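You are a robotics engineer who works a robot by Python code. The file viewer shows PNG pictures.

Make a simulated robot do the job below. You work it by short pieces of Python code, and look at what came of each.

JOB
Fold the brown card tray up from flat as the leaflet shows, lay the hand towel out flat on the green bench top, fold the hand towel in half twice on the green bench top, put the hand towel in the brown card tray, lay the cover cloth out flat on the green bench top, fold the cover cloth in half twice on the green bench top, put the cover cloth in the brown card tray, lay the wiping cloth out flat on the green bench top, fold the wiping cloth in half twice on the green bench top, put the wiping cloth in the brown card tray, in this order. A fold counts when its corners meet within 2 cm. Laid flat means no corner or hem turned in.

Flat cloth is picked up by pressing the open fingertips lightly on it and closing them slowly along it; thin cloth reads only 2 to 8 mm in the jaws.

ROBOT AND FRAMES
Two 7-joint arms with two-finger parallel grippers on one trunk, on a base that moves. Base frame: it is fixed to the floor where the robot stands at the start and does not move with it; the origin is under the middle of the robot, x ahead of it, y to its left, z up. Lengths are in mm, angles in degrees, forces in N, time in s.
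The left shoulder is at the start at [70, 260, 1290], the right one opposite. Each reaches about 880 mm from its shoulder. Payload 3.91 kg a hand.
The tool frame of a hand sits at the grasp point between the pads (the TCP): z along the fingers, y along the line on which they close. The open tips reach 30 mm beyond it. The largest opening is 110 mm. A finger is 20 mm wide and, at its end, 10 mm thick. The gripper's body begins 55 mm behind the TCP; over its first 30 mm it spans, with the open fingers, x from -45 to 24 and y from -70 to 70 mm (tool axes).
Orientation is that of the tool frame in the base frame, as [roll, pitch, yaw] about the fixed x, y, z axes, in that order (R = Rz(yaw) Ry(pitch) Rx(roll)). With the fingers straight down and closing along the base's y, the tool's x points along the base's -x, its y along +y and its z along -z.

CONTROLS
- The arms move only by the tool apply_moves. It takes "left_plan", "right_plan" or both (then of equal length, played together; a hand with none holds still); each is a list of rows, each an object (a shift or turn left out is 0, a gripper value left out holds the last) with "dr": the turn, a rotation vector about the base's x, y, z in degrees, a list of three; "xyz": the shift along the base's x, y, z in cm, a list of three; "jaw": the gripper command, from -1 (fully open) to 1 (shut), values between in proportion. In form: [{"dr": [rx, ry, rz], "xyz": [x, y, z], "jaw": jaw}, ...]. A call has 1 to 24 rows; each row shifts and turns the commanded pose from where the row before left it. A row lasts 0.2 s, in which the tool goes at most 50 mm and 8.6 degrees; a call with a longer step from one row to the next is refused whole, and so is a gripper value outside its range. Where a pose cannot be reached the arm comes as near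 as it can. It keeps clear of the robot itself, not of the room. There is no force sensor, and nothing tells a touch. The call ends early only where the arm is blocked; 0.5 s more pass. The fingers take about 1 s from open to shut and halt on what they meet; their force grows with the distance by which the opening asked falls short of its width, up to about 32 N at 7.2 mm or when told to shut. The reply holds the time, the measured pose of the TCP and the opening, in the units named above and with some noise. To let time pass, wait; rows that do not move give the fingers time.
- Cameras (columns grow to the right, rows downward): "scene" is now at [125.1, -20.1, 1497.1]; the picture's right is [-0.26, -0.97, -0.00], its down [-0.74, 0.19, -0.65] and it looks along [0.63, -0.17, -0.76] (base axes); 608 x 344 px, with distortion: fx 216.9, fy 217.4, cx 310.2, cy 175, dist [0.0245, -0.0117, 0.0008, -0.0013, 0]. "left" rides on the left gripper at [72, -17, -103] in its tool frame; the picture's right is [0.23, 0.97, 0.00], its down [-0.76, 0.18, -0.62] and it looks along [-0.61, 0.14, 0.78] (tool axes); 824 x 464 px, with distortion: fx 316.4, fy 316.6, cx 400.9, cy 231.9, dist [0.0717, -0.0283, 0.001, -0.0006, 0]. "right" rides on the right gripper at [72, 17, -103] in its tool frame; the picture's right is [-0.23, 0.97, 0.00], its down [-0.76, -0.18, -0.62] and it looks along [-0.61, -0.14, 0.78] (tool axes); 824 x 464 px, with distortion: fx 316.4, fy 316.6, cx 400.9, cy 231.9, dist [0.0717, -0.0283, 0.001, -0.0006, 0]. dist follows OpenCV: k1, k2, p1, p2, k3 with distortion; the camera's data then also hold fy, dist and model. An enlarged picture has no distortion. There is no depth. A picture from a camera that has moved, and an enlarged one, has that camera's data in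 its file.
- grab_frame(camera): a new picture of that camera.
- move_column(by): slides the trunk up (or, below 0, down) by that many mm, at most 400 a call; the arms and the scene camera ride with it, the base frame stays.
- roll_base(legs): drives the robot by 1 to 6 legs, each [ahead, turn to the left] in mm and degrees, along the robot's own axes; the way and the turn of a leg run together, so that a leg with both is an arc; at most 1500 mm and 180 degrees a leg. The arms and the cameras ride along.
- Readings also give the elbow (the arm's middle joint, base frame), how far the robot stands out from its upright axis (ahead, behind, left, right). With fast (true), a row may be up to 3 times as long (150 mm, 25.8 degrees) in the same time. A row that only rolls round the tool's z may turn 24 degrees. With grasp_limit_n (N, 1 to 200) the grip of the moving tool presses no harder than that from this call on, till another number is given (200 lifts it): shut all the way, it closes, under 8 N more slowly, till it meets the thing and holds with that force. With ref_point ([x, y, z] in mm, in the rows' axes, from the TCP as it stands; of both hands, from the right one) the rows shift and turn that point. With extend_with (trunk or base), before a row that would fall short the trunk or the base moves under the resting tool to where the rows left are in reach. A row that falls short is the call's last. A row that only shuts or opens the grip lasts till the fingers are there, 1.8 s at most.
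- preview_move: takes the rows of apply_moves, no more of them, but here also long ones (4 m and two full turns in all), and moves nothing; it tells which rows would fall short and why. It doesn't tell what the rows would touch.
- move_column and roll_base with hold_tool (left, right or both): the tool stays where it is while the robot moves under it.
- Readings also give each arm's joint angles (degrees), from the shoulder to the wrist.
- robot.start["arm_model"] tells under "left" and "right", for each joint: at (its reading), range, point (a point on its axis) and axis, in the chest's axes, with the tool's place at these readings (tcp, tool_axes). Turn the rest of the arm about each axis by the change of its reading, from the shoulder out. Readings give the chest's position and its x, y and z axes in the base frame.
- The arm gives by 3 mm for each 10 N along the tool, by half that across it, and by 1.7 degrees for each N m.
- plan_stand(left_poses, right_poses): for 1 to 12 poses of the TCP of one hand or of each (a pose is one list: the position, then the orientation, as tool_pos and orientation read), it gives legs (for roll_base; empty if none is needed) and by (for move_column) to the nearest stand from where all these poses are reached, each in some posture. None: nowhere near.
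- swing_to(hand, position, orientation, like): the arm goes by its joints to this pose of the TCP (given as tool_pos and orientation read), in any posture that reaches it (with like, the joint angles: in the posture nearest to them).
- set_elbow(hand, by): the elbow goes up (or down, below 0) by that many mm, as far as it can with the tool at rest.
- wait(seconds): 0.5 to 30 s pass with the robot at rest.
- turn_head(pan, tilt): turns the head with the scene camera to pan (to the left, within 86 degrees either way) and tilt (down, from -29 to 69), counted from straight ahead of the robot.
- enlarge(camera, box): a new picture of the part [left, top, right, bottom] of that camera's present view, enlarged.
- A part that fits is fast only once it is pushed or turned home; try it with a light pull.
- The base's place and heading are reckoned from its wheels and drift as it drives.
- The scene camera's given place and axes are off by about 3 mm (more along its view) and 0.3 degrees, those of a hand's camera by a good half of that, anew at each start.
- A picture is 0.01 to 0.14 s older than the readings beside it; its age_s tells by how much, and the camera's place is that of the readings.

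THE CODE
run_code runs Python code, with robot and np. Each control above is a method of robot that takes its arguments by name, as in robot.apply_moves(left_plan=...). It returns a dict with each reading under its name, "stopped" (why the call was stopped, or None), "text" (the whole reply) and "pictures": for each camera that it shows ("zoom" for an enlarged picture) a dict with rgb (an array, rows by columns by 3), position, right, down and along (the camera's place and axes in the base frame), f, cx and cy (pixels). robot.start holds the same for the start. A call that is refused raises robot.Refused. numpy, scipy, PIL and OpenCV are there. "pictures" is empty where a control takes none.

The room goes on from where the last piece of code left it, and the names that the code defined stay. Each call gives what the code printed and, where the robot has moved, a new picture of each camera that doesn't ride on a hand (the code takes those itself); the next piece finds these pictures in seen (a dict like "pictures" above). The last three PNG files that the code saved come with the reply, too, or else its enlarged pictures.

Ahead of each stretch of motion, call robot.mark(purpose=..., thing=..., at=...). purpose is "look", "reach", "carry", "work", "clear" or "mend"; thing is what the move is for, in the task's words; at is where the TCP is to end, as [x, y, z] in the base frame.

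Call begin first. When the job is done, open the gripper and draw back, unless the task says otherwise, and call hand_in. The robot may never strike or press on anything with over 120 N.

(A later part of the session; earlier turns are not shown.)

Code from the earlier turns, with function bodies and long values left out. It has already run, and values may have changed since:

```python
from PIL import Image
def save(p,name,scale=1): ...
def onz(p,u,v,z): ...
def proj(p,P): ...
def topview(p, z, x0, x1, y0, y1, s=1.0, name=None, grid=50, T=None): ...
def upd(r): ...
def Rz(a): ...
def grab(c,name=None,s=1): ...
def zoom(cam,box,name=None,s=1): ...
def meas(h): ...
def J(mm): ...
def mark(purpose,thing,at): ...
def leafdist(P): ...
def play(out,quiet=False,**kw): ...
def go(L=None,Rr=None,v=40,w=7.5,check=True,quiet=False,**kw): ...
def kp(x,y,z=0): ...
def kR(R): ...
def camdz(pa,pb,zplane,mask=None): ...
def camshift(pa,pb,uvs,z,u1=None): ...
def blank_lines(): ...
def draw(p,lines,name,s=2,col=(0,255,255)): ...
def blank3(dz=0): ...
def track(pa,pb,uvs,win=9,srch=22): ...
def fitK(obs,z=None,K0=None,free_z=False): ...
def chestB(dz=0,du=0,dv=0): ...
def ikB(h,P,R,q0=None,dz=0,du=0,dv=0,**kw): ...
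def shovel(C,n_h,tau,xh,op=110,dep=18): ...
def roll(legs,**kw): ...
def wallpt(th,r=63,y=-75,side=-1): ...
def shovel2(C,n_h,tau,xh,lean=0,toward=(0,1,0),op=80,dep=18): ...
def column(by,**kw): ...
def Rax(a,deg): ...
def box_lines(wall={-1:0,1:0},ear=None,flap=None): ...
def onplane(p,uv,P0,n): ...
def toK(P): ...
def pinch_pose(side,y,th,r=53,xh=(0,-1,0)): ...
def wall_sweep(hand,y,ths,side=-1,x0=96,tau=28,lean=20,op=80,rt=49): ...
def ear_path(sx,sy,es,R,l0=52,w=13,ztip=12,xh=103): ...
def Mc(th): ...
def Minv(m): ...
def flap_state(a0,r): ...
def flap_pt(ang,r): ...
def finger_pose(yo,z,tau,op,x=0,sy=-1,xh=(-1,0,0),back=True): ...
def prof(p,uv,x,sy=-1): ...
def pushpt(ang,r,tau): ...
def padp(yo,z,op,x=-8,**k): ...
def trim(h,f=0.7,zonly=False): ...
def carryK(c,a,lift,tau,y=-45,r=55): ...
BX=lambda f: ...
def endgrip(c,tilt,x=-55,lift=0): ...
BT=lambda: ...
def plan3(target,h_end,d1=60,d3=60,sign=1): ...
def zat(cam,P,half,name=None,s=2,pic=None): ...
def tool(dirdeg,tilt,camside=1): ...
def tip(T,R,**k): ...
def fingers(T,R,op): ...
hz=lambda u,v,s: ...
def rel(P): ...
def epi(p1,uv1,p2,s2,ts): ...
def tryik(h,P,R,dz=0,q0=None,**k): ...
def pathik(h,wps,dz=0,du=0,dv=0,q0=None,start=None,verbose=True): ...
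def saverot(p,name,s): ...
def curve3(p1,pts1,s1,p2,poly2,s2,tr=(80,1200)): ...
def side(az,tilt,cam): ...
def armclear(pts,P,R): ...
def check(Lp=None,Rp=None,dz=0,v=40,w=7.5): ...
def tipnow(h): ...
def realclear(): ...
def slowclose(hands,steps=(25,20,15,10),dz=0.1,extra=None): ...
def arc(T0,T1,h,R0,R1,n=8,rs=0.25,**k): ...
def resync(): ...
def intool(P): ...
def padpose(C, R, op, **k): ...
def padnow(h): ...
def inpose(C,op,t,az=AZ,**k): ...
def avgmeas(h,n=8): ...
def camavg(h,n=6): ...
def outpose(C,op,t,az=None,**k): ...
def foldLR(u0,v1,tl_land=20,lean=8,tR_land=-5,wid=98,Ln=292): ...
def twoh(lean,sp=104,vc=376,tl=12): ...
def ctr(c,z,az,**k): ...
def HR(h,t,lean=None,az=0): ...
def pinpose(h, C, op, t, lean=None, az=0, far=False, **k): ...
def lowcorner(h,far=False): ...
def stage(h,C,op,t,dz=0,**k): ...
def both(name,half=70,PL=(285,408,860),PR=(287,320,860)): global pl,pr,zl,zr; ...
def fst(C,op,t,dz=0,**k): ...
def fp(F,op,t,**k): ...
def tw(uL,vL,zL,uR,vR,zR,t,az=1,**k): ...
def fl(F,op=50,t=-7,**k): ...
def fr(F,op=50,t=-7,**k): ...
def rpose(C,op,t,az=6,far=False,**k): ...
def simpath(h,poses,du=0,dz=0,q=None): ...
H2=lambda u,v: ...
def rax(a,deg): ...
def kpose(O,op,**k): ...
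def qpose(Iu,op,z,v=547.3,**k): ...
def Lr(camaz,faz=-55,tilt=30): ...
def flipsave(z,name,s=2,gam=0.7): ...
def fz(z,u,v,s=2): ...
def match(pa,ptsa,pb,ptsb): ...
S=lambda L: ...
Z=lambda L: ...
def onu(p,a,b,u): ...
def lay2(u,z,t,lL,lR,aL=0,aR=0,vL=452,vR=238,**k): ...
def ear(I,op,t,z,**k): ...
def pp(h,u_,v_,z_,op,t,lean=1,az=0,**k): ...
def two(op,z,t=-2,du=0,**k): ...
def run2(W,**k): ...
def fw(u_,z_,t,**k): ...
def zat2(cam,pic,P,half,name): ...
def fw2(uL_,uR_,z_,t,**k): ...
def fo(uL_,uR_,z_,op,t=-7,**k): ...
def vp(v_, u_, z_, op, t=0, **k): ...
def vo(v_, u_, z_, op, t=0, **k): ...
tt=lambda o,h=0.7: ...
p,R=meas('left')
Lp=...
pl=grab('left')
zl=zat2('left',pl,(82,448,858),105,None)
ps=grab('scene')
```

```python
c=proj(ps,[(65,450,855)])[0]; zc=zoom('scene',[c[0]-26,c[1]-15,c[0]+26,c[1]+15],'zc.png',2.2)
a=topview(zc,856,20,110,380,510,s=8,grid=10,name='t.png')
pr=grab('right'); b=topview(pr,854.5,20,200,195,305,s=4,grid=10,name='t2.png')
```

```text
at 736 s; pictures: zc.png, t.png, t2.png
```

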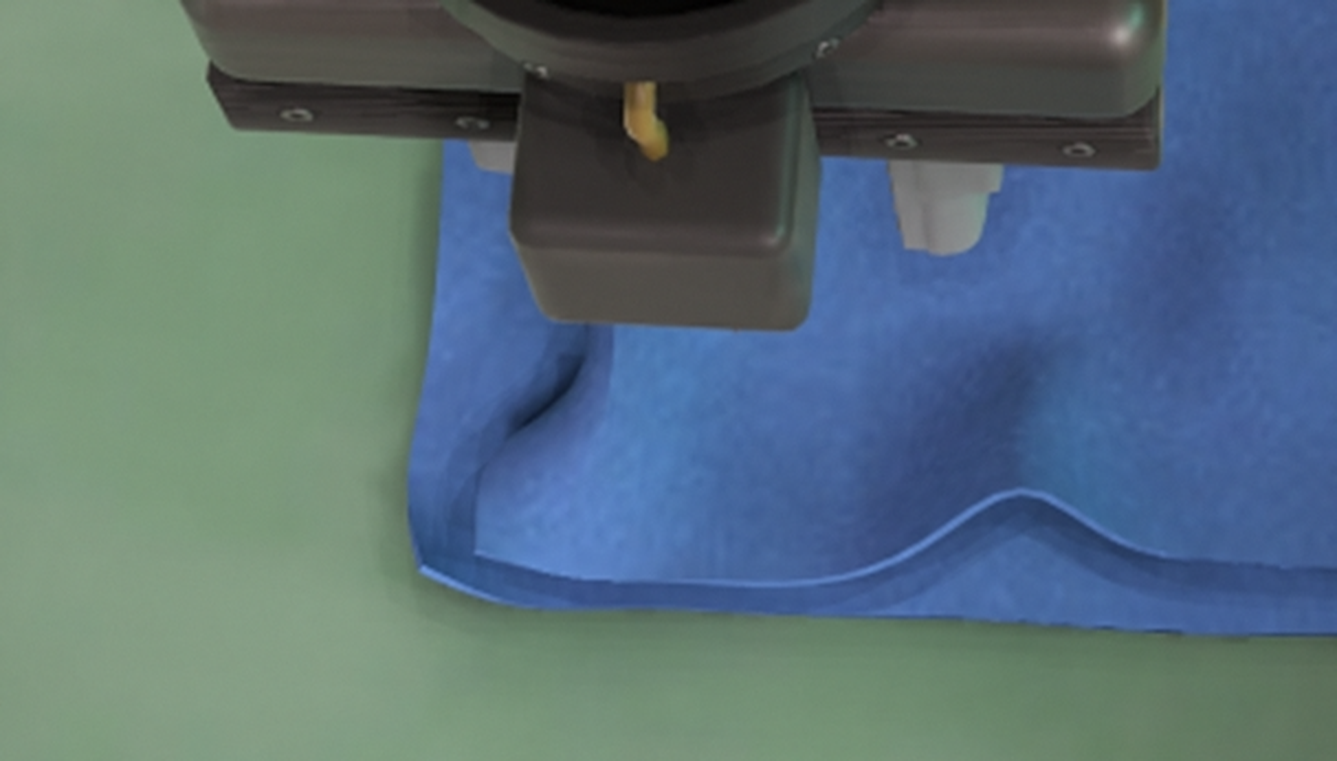

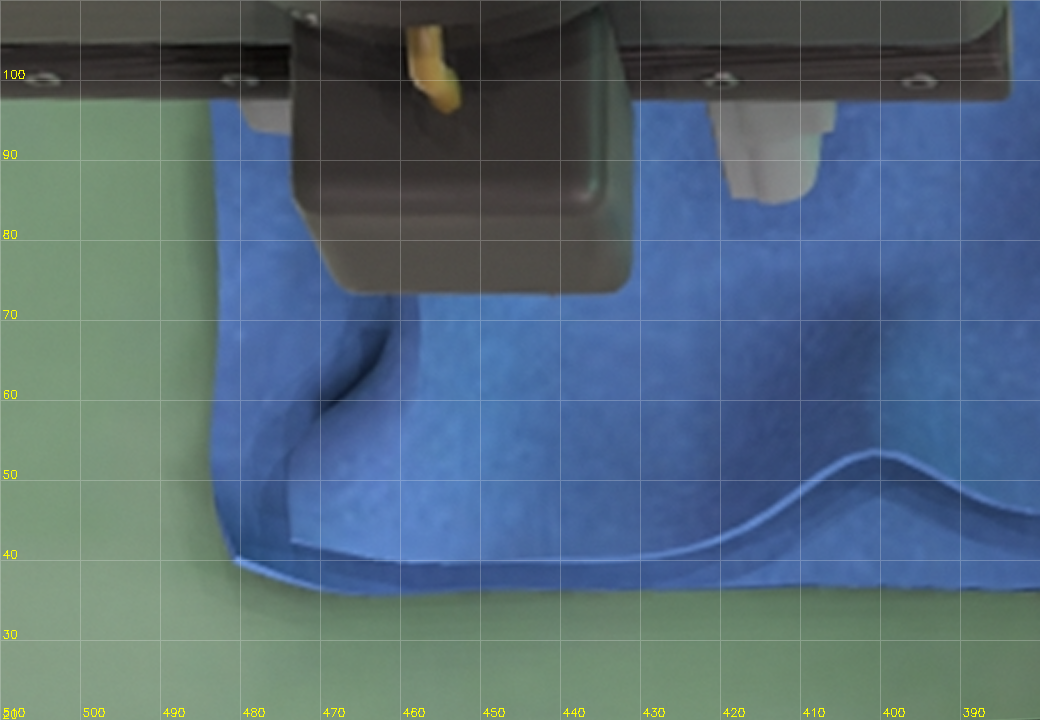

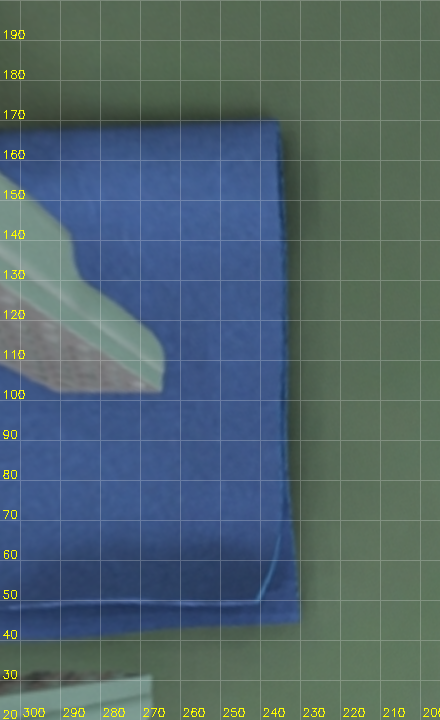

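```python
Rv=side(90,0,-1)
Lp=[tip((72,470,885),Rv,j=J(1.5),n=3),tip((72,471,867),Rv),tip((72,463,861),Rv),tip((72,456,856),Rv),tip((72,455.5,851.3),Rv,n=2)]
Rp=[tip((95,252,875),HR('right',0,0.5),j=J(40),n=3),tip((95,252,858),HR('right',0,0.5)),tip((95,252,851.0),HR('right',0,0.5)),None,None]
check(Lp,Rp)
go(Lp,Rp)
pl=grab('left'); zl=zat2('left',pl,(72,455,856),85,None); save(zl,'zl.png',1.6)
```

```text
left rows 8 err 0 margin 17 leaf 62 shelf 589 bodyz 936 q [59, 7, -113, 98, -67, -34, -3] elb [ 129.  673. 1227.]
right rows 8 err 0 margin 18 leaf 341 shelf 162 bodyz 936 q [58, 21, -109, 103, -66, -36, 82] elb [ 140.   28. 1227.]
every row is in reach
left at [ 71.2 454.6 882.5] err [-0.8 -0.9  1.2] ang 0.2 open 0.0 q [68, 2, -127, 100, -56, -28, 4] elb [ 153.  643. 1270.]
right at [ 95.4 251.8 883. ] err [0.4 0.1 2. ] ang 0.3 open 40.2 q [66, 16, -122, 104, -55, -31, 86] elb [ 168.   52. 1270.]
at 738 s; pictures: scene, zl.png
```

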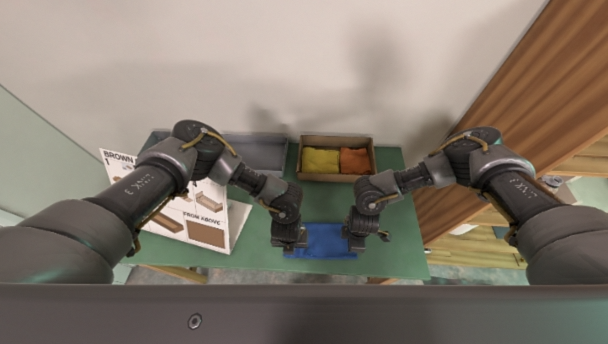

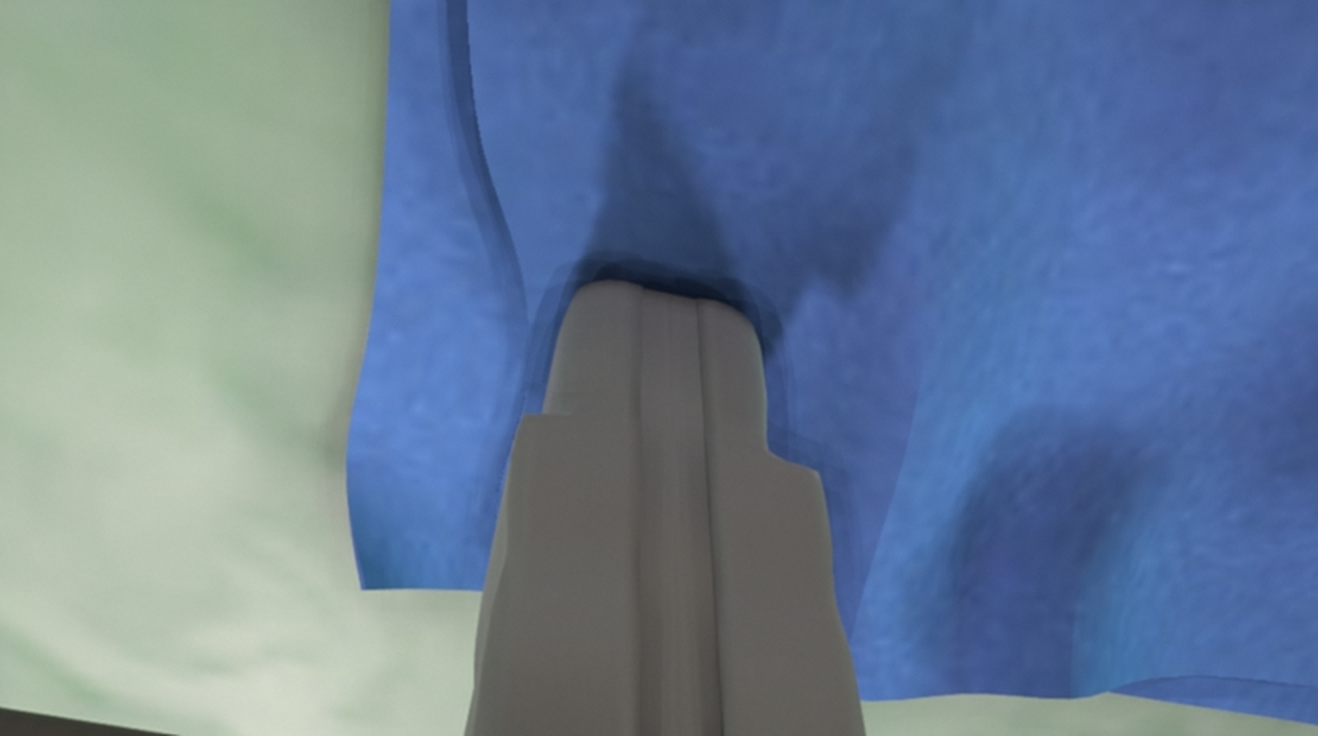

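```python
go([dict(d=[0,19.5,0],v=6.5),dict(d=[0,0,0],n=3)],None,check=False)
pl=grab('left'); zl=zat2('left',pl,(72,465,856),95,None); save(zl,'zl.png',1.6)
ps=grab('scene'); zs=zoom('scene',[255,185,405,285],'zs.png',2.0)
```

```text
left at [ 71.  472.9 883.4] err [-1.  -2.1  2.1] ang 0.3 open 0.0 q [67, 6, -125, 101, -57, -30, 1] elb [ 149.  664. 1264.]
right at [ 95.4 252.  882.9] err [0.4 0.3 1.9] ang 0.4 open 40.2 q [66, 16, -122, 104, -55, -31, 86] elb [ 168.   52. 1270.]
at 739 s; pictures: scene, zl.png, zs.png
```

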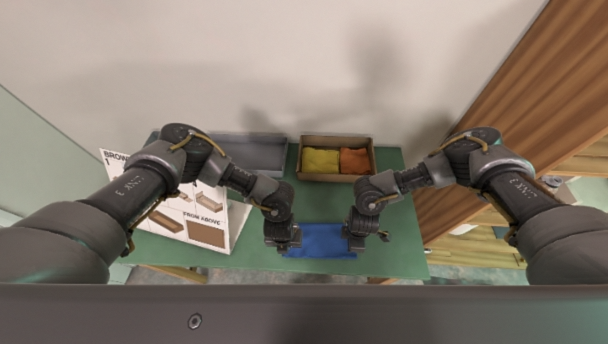

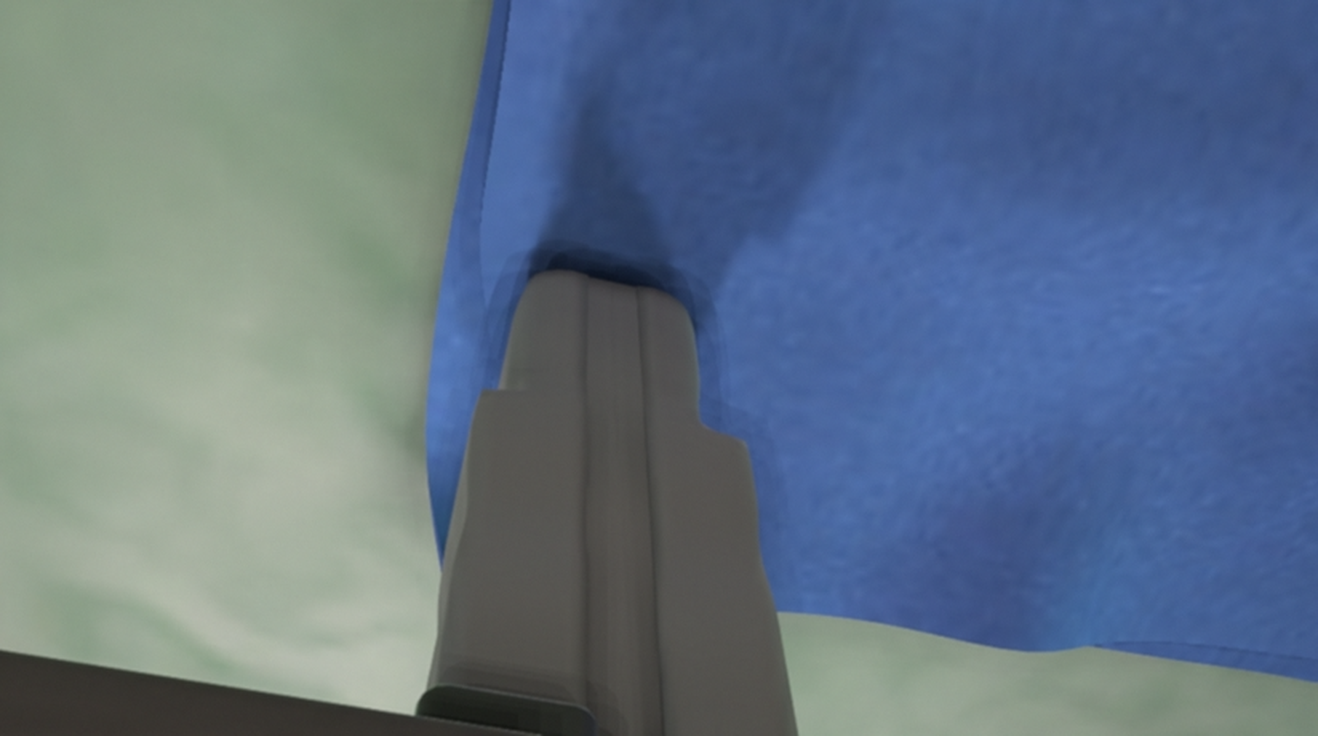

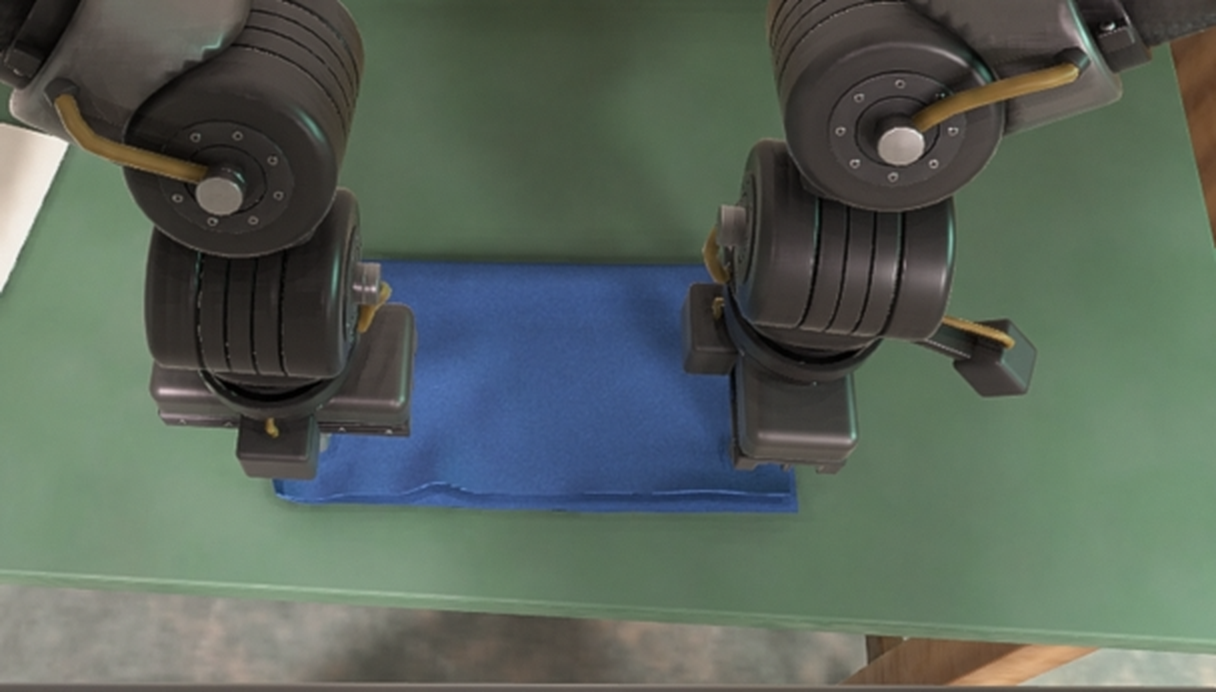

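```python
upd(robot.wait(seconds=1.5))
mark('clear','wiping cloth',(190,370,950))
Lp=[dict(d=[0,0,12]),dict(d=[10,-15,35],j=J(76)),tip((165,375,935),Rv)]
Rp=[dict(d=[0,0,12]),dict(d=[20,-15,35]),tip((235,185,925),HR('right',0,4),j=J(42))]
check(Lp,Rp)
```

```text
left rows 7 err 0 margin 15 leaf 74 shelf 510 bodyz 948 q [74, -5, -111, 85, -69, -14, -2] elb [ 168.  592. 1318.]
right rows 7 err 0 margin 18 leaf 341 shelf 96 bodyz 948 q [72, 31, -105, 94, -62, -16, 63] elb [ 159.  -35. 1317.]
every row is in reach
at 741 s; pictures: scene
```

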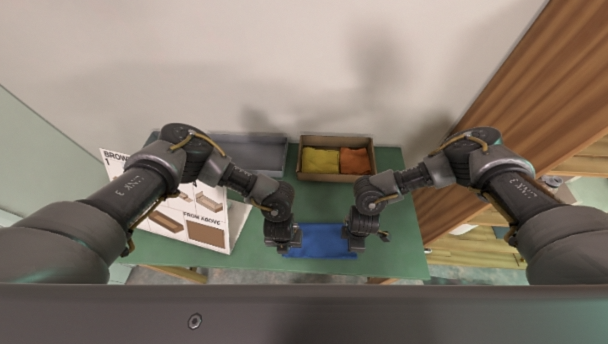

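```python
Lp=[dict(d=[0,0,12]),dict(d=[8,-22,30],j=J(76)),tip((108,362,905),Rv)]
go(Lp,Rp); realclear()
ps=grab('scene'); zs=zoom('scene',[262,205,382,275],'zs.png',2.3)
a=topview(zs,856,10,200,200,520,s=4.2,grid=20,name='t.png')
```

```text
left at [105.9 360.6 936. ] err [-2.1 -1.4  1. ] ang 0.2 open 75.6 q [71, -9, -117, 90, -66, -19, 7] elb [ 158.  571. 1298.]
right at [236.9 186.3 955.5] err [1.9 3.4 0.6] ang 0.2 open 42.0 q [78, 28, -117, 95, -54, -12, 67] elb [ 174.  -19. 1346.]
left leaf/shelf/bodyz [138. 498. 991.]
right leaf/shelf/bodyz [ 412.  107. 1009.]
at 743 s; pictures: scene, zs.png, t.png
```

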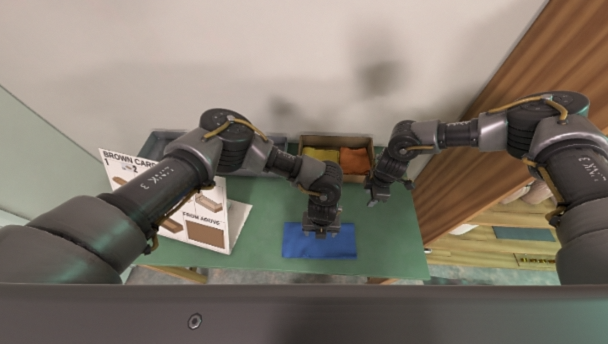

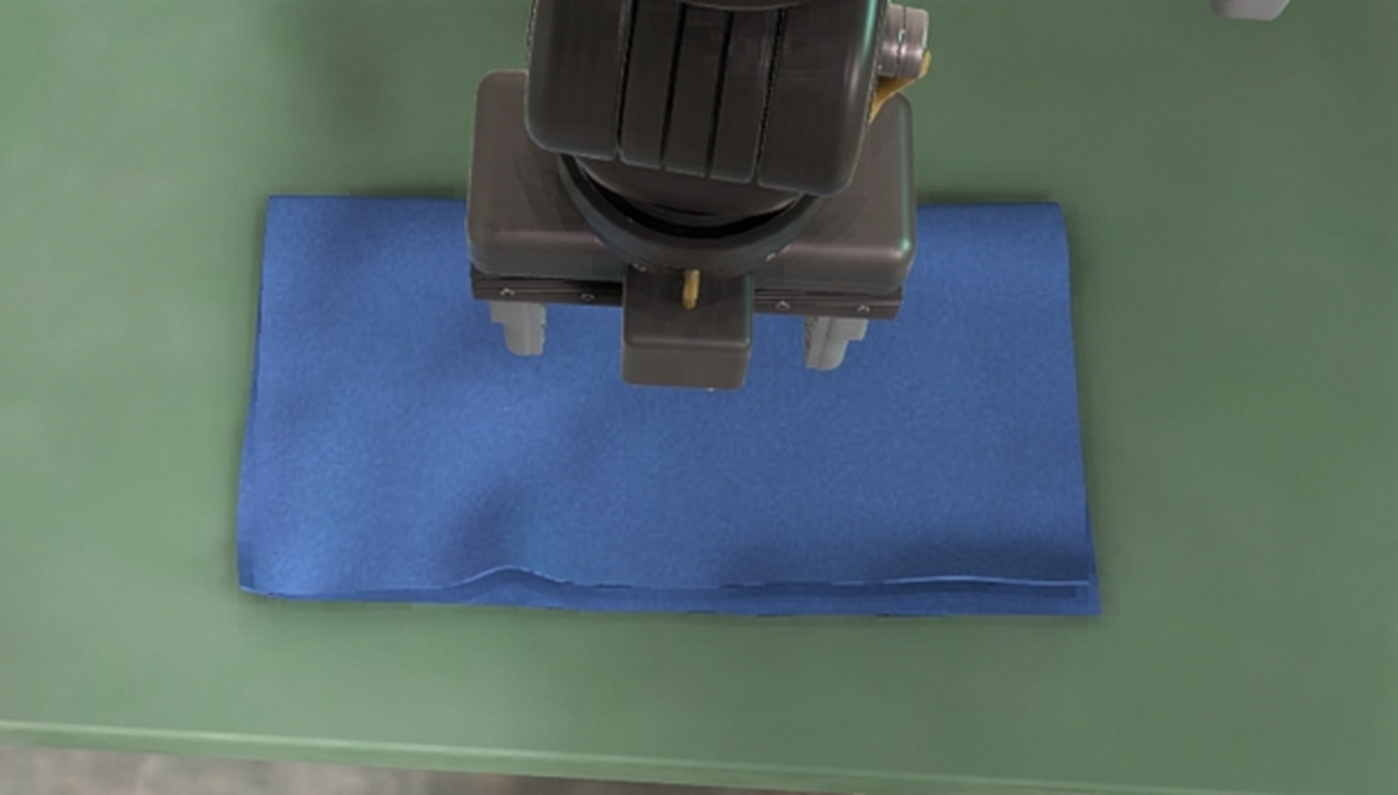

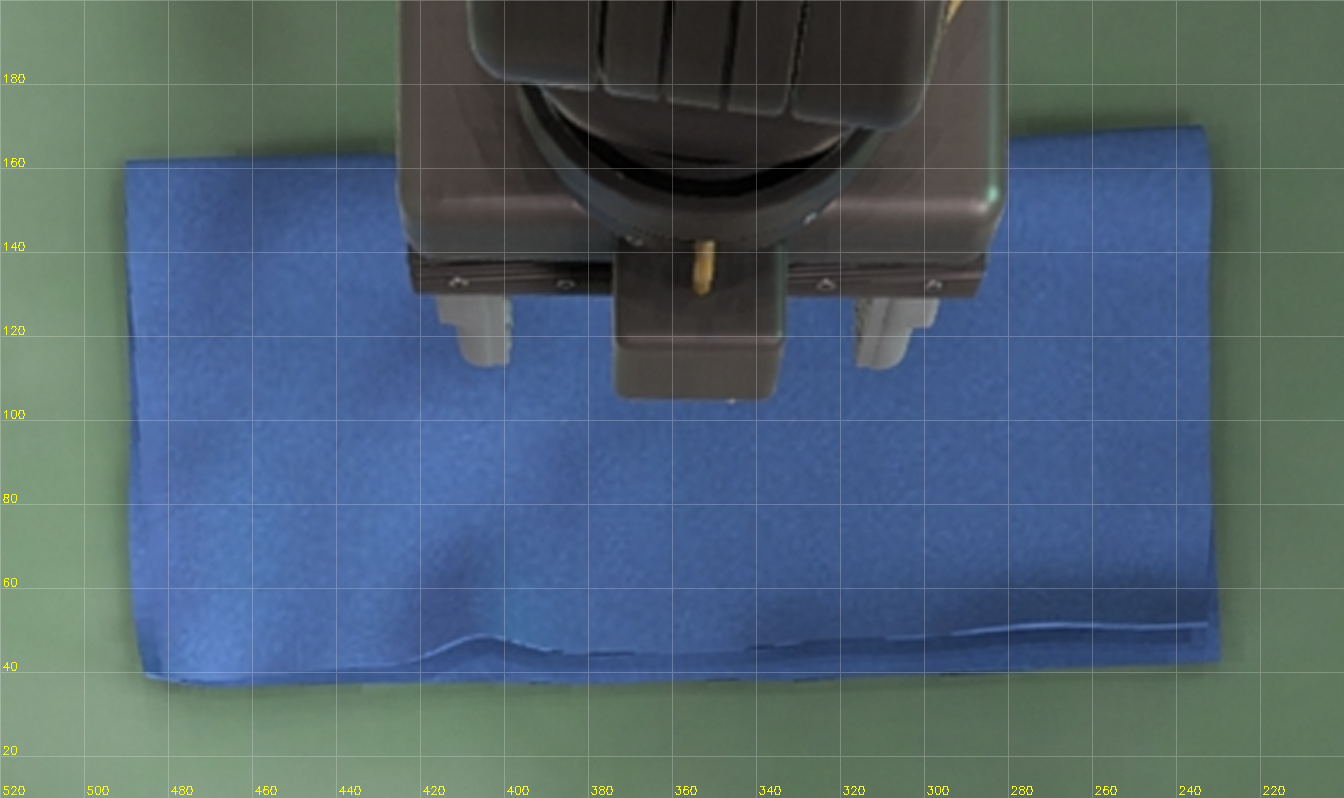

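```python
upd(robot.wait(seconds=1.0))
mark('work','wiping cloth',(170,363,882))
def turnpose(th,**k):
    s=min(1,th/52); return tip((107+64*s,361+2*th/88,851.2),Rz(th)@Rv,**k)
Lp=[tip((107,361,862),Rv),turnpose(0,n=2)]+[turnpose(a) for a in np.linspace(0,44,7)[1:]]
Lp2=[turnpose(a) for a in np.linspace(44,88,7)[1:]]
check(Lp+Lp2,None)
go(Lp,None)
ps=grab('scene'); zs=zoom('scene',[255,180,395,280],'zs.png',2.0)
```

```text
left rows 16 err 0 margin 12 leaf 76 shelf 499 bodyz 936 q [54, -6, -94, 63, -72, -31, 61] elb [ 115.  583. 1213.]
every row is in reach
left at [160.3 362.5 882.2] err [-0.8  0.5  1. ] ang 0.1 open 75.6 q [62, -8, -110, 69, -65, -20, 28] elb [ 136.  572. 1246.]
right at [236.6 186.7 955.1] err [1.6 3.7 0.2] ang 0.1 open 42.0 q [78, 28, -117, 95, -54, -12, 67] elb [ 174.  -19. 1346.]
at 746 s; pictures: scene, zs.png
```

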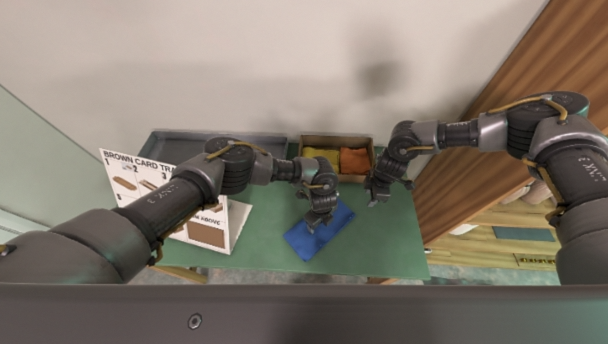

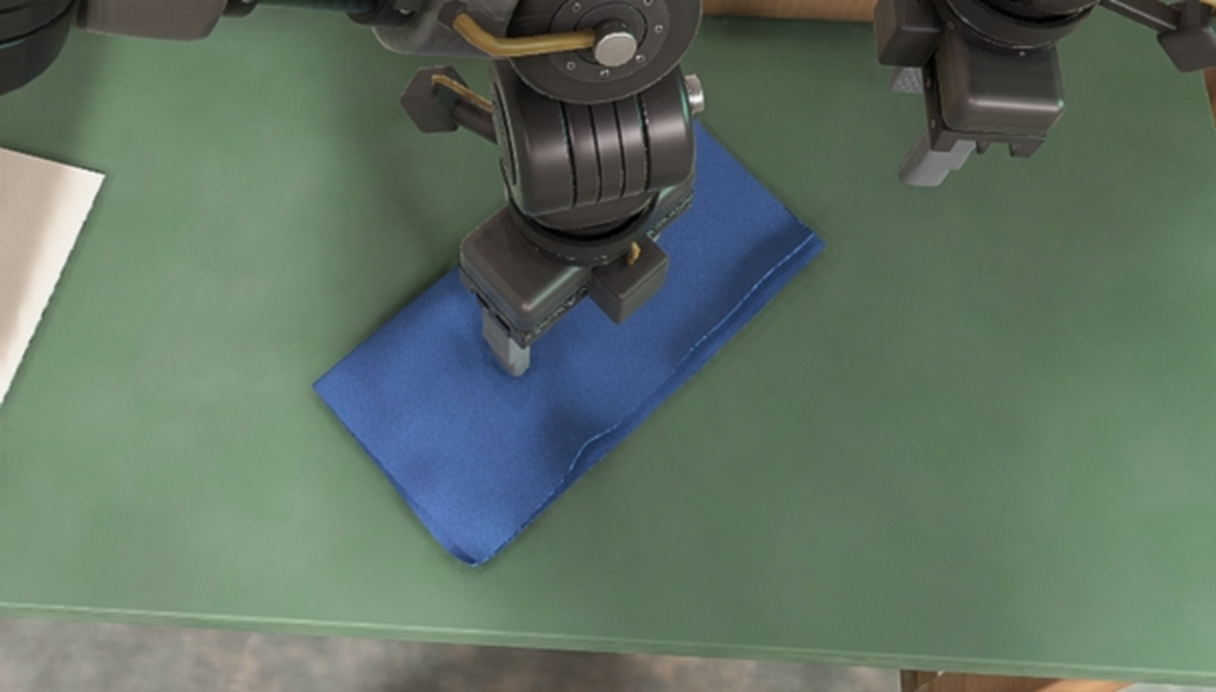

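```python
print([onz(zs,*hz(*q,2),855).round(1) for q in [(313,385),(475,567),(825,243)]])
go(Lp2,None)
ps=grab('scene'); zs=zoom('scene',[255,175,395,280],'zs.png',2.0)
a=topview(zs,855.5,10,330,260,470,s=3.2,grid=20,name='t.png')
```

```text
[array([111.5, 491.9, 855. ]), array([ 25.9, 403.3, 855. ]), array([201.5, 221.4, 855. ])]
left at [169.4 364.6 882.7] err [-1.6  1.6  1.5] ang 0.3 open 75.6 q [57, -6, -100, 65, -70, -27, 64] elb [ 123.  580. 1227.]
right at [236.  185.7 956. ] err [1.  2.8 1.1] ang 0.1 open 42.0 q [78, 28, -117, 95, -54, -12, 67] elb [ 176.  -19. 1346.]
at 748 s; pictures: scene, zs.png, t.png
```

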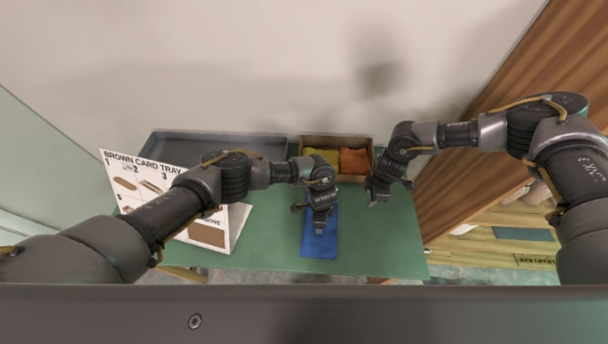

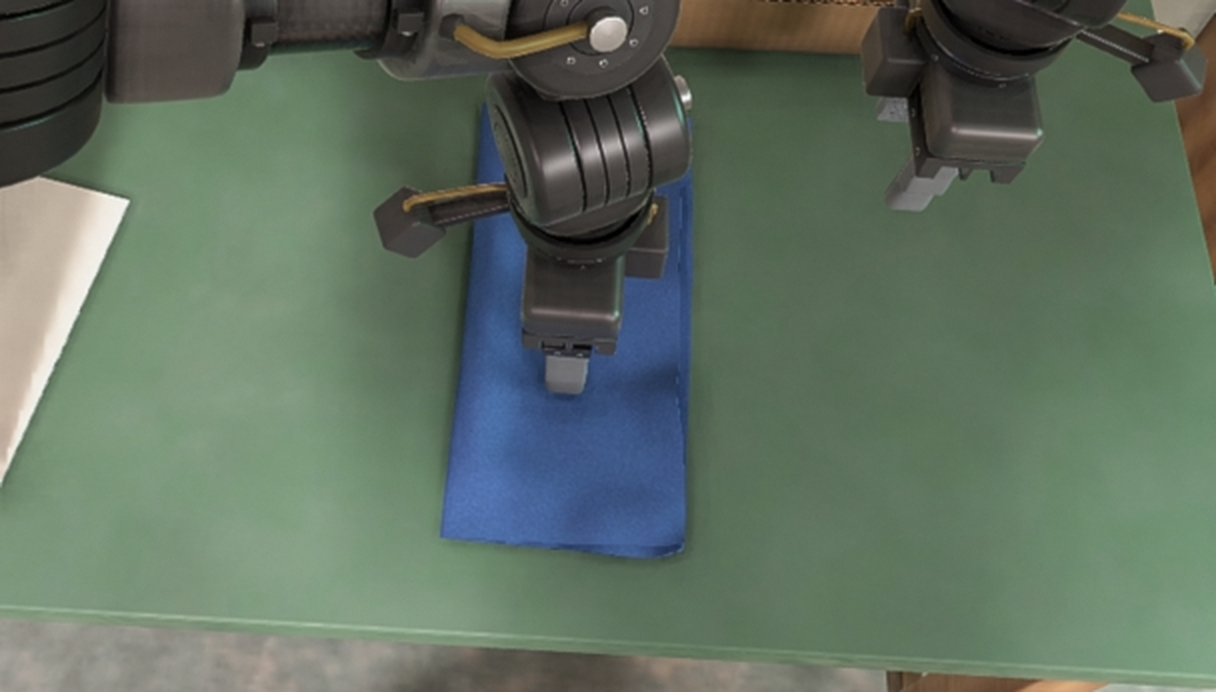

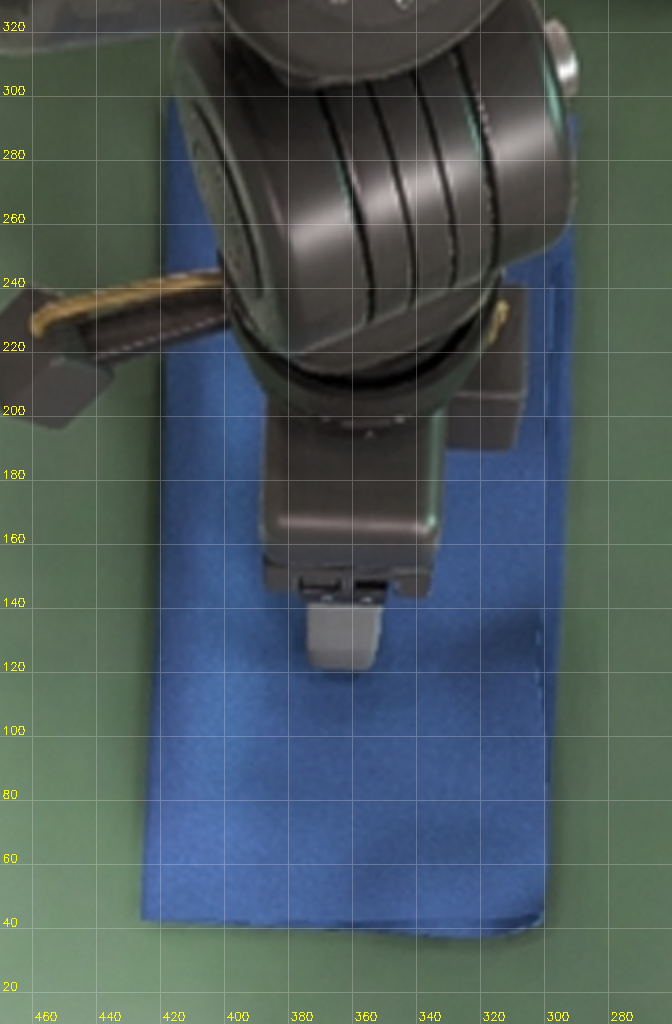

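```python
AZ=-2; LN=11
def p2(h,u_,v_,z_,op,t,**k): return pinpose(h,(u_,v_,z_),op,t,lean=LN,az=AZ,**k)
Lp=[dict(d=[0,0,14]),p2('left',215,405,885,42,0),p2('left',258,411,880,42,-2)]
Rp=[None,p2('right',240,255,900,42,0),p2('right',255,309,880,42,-2)]
fL=[p2('left',258,411,851,42,-2),p2('left',171,414,940,6,0),p2('left',80,417,860,6,-7),p2('left',20,419,866,50,-7)]
fR=[p2('right',255,309,851,42,-2),p2('right',168,312,940,6,0),p2('right',77,315,860,6,-7),p2('right',17,317,866,50,-7)]
check(Lp+fL,Rp+fR)
```

```text
left rows 15 err 0 margin 12 leaf 50 shelf 500 bodyz 928 q [54, 11, -104, 99, -63, -29, 76] elb [ 110.  693. 1206.]
right rows 15 err 0 margin 17 leaf 290 shelf 100 bodyz 928 q [53, 19, -103, 105, -61, -33, 81] elb [ 125.   40. 1204.]
every row is in reach
at 748 s; pictures: scene
```

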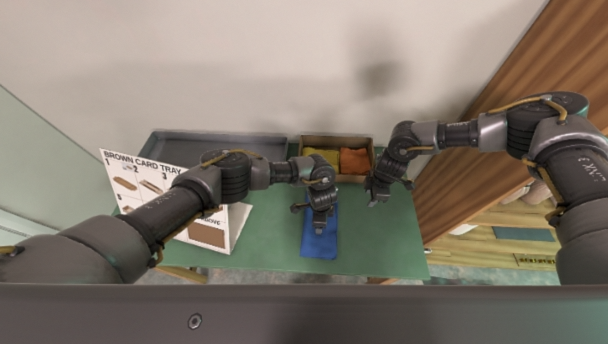

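```python
mark('reach','wiping cloth',(277,313,882))
go(Lp,Rp); realclear()
both('b.png',90,(280,405,854),(278,305,854));
a=topview(pl,854.5,220,320,350,450,s=6,grid=10); b=topview(pr,854.5,220,320,270,370,s=6,grid=10)
Image.fromarray(np.hstack([a,b])).save('t.png')
ps=grab('scene'); zs=zoom('scene',[255,165,395,280],'zs.png',2.0)
```

```text
left at [277.5 408.8 911.6] err [-2.4  1.8  1.2] ang 0.2 open 41.6 q [64, 0, -96, 53, -62, -8, 44] elb [ 147.  624. 1259.]
right at [278.5 313.8 908.9] err [ 1.4  2.3 -1.5] ang 0.3 open 42.0 q [71, 11, -114, 70, -49, -2, 64] elb [ 187.   86. 1298.]
left leaf/shelf/bodyz [ 82. 561. 959.]
right leaf/shelf/bodyz [304. 215. 956.]
at 749 s; pictures: scene, b.png, t.png, zs.png
```

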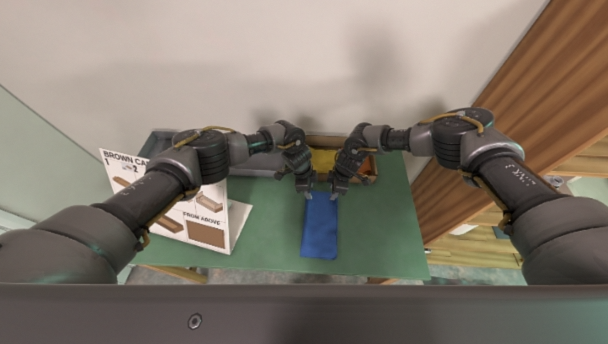

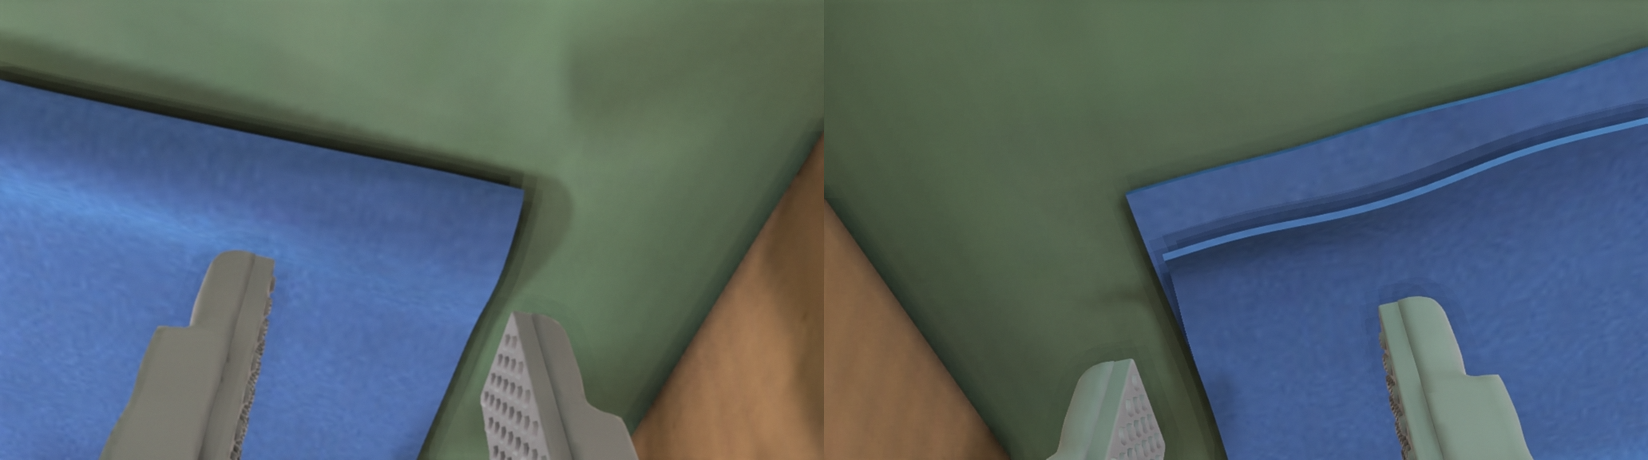

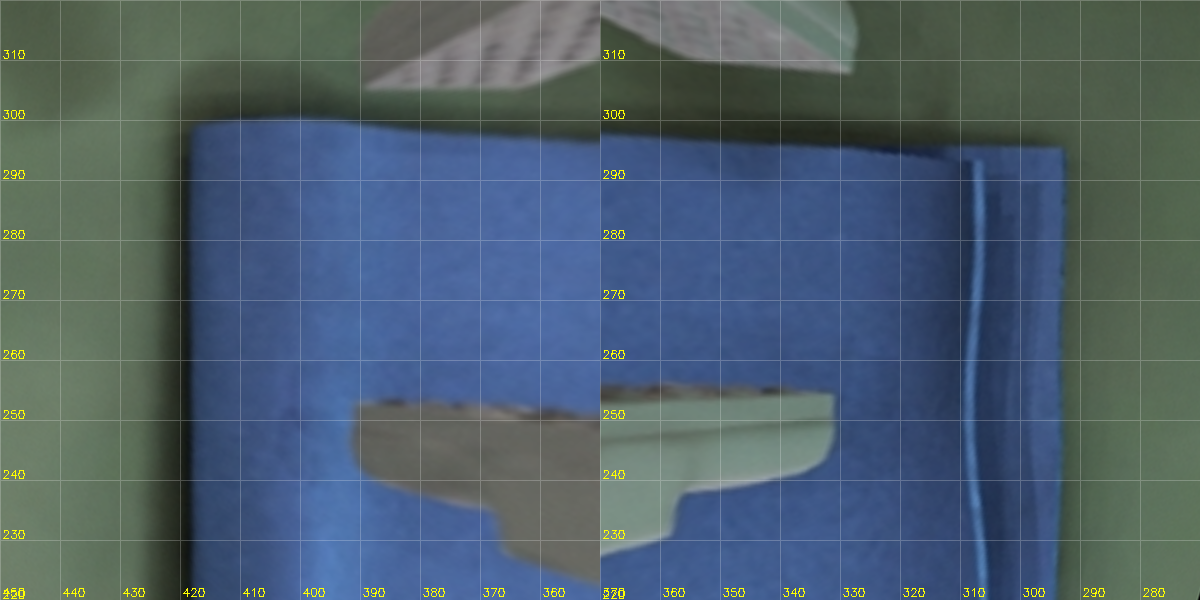

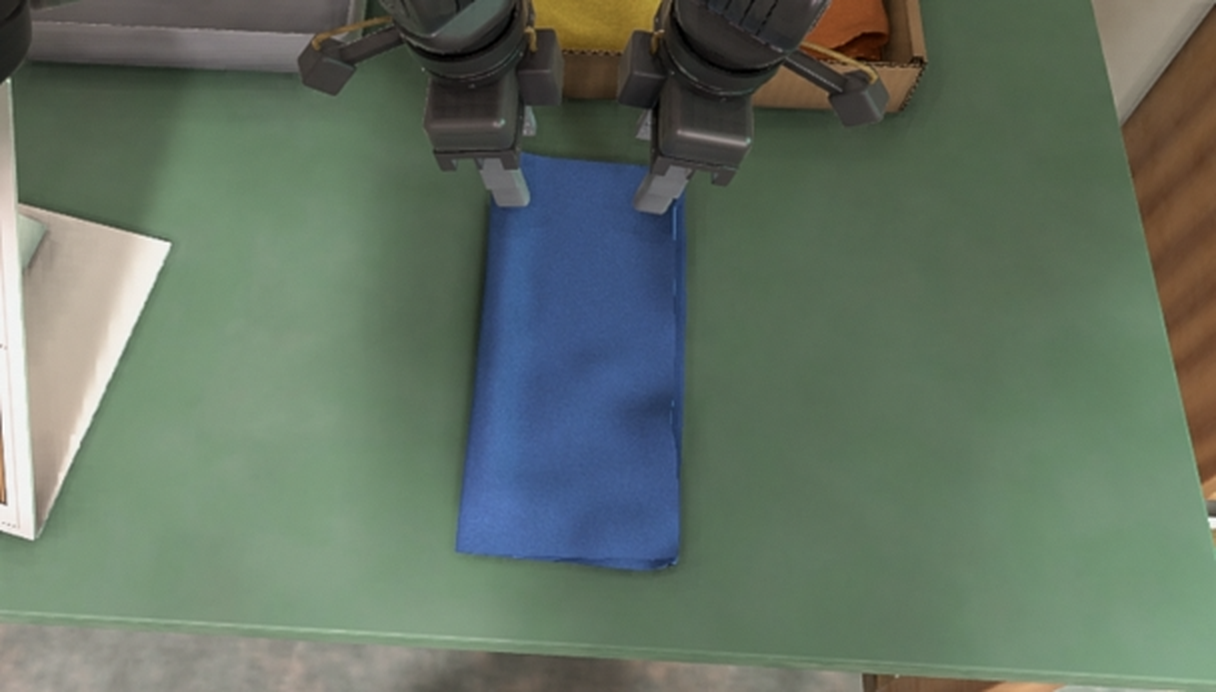

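```python
UL,VL,UR,VR=262.0,409.0,255.8,310.0
def two2(op,z,h=2.4,tmax=5.5,**k):
    t=-min(tmax,np.degrees(h/op)); return p2('left',UL,VL,z,op,t,**k),p2('right',UR,VR,z,op,t,**k)
run2([two2(42,862),two2(42,851.2,n=2)],check=False)
print(lowcorner('left'),lowcorner('left',True),lowcorner('right'),lowcorner('right',True))
both('b.png',70,(282,408,853),(277,310,853));
```

```text
left at [282.8 406.9 882.9] err [-1.7  2.   1.8] ang 0.2 open 41.5 q [62, -5, -98, 39, -60, -3, 38] elb [ 140.  588. 1247.]
right at [280. 314. 883.] err [1.5 1.4 1.9] ang 0.4 open 42.3 q [68, 8, -115, 62, -47, 1, 60] elb [ 182.  108. 1281.]
[260.5 410.9 852.9] [301.9 409.1 850.6] [257.3 311.4 852.9] [299.5 310.4 850.8]
at 750 s; pictures: scene, b.png
```

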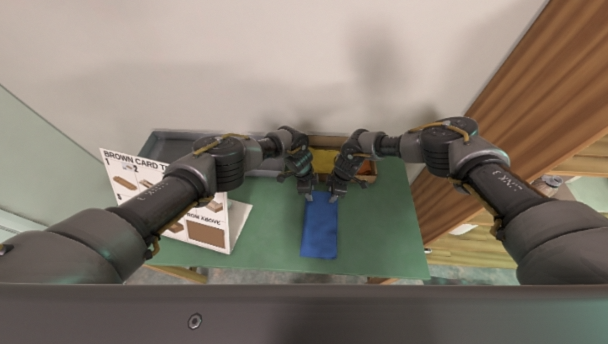

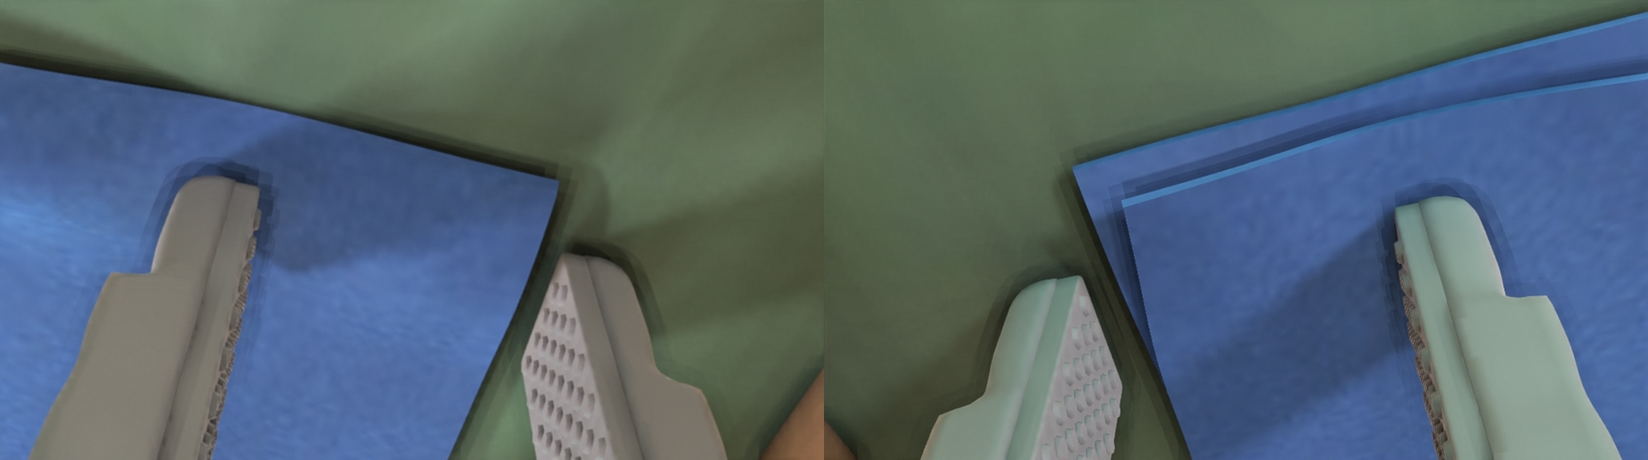

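```python
run2([two2(o,851.2) for o in (39,36,33,30)]+[two2(27,851.2,n=2)],check=False)
both('b.png',62,(275,408,856),(271,310,856));
```

```text
left at [279.7 405.9 882.7] err [1.8 0.8 1.6] ang 0.3 open 26.9 q [62, -6, -98, 37, -61, -1, 37] elb [ 139.  584. 1251.]
right at [274.7 314.5 883.4] err [2.6 1.7 2.3] ang 0.7 open 27.0 q [69, 8, -117, 63, -47, 3, 62] elb [ 182.  109. 1281.]
at 752 s; pictures: scene, b.png
```

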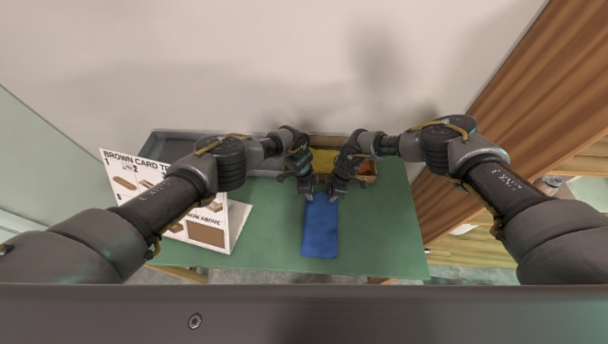

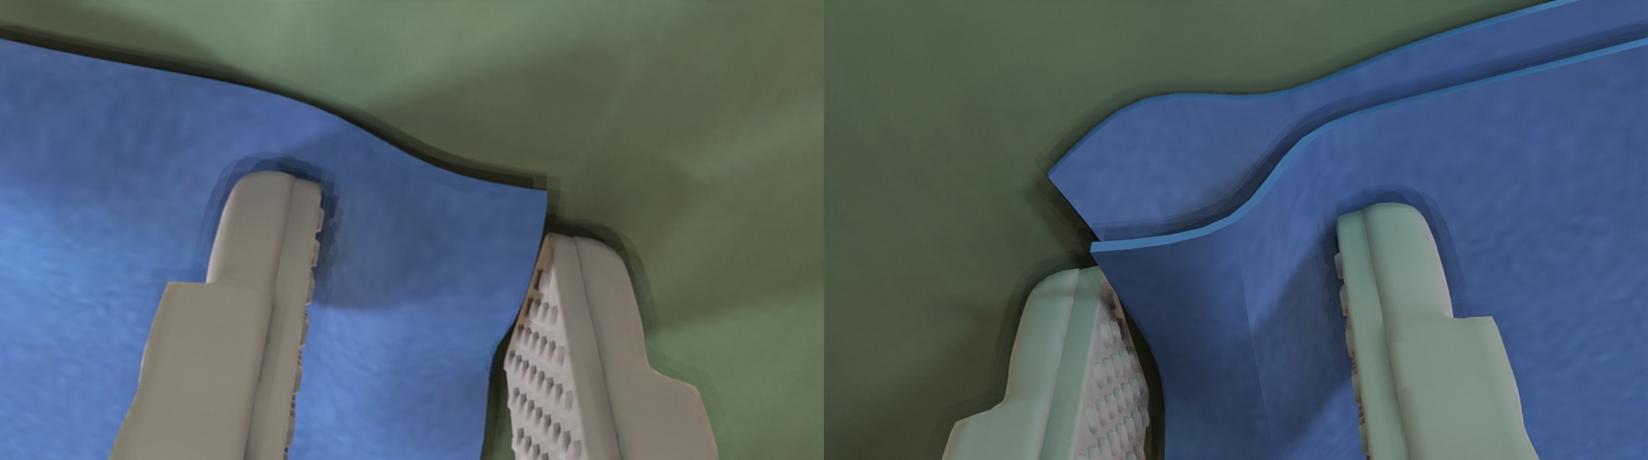

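```python
run2([two2(o,851.3) for o in (23,19)]+[two2(15,851.4,n=2)],check=False)
both('b.png',55,(270,408,858),(266,310,858));
```

```text
left at [271.5 405.8 883.3] err [-0.7  0.4  1.6] ang 0.3 open 15.2 q [61, -5, -98, 40, -62, -2, 38] elb [ 140.  591. 1249.]
right at [266.8 313.7 882.5] err [0.6 0.7 0.8] ang 0.3 open 14.3 q [69, 9, -116, 64, -47, 4, 62] elb [ 183.  108. 1282.]
at 754 s; pictures: scene, b.png
```

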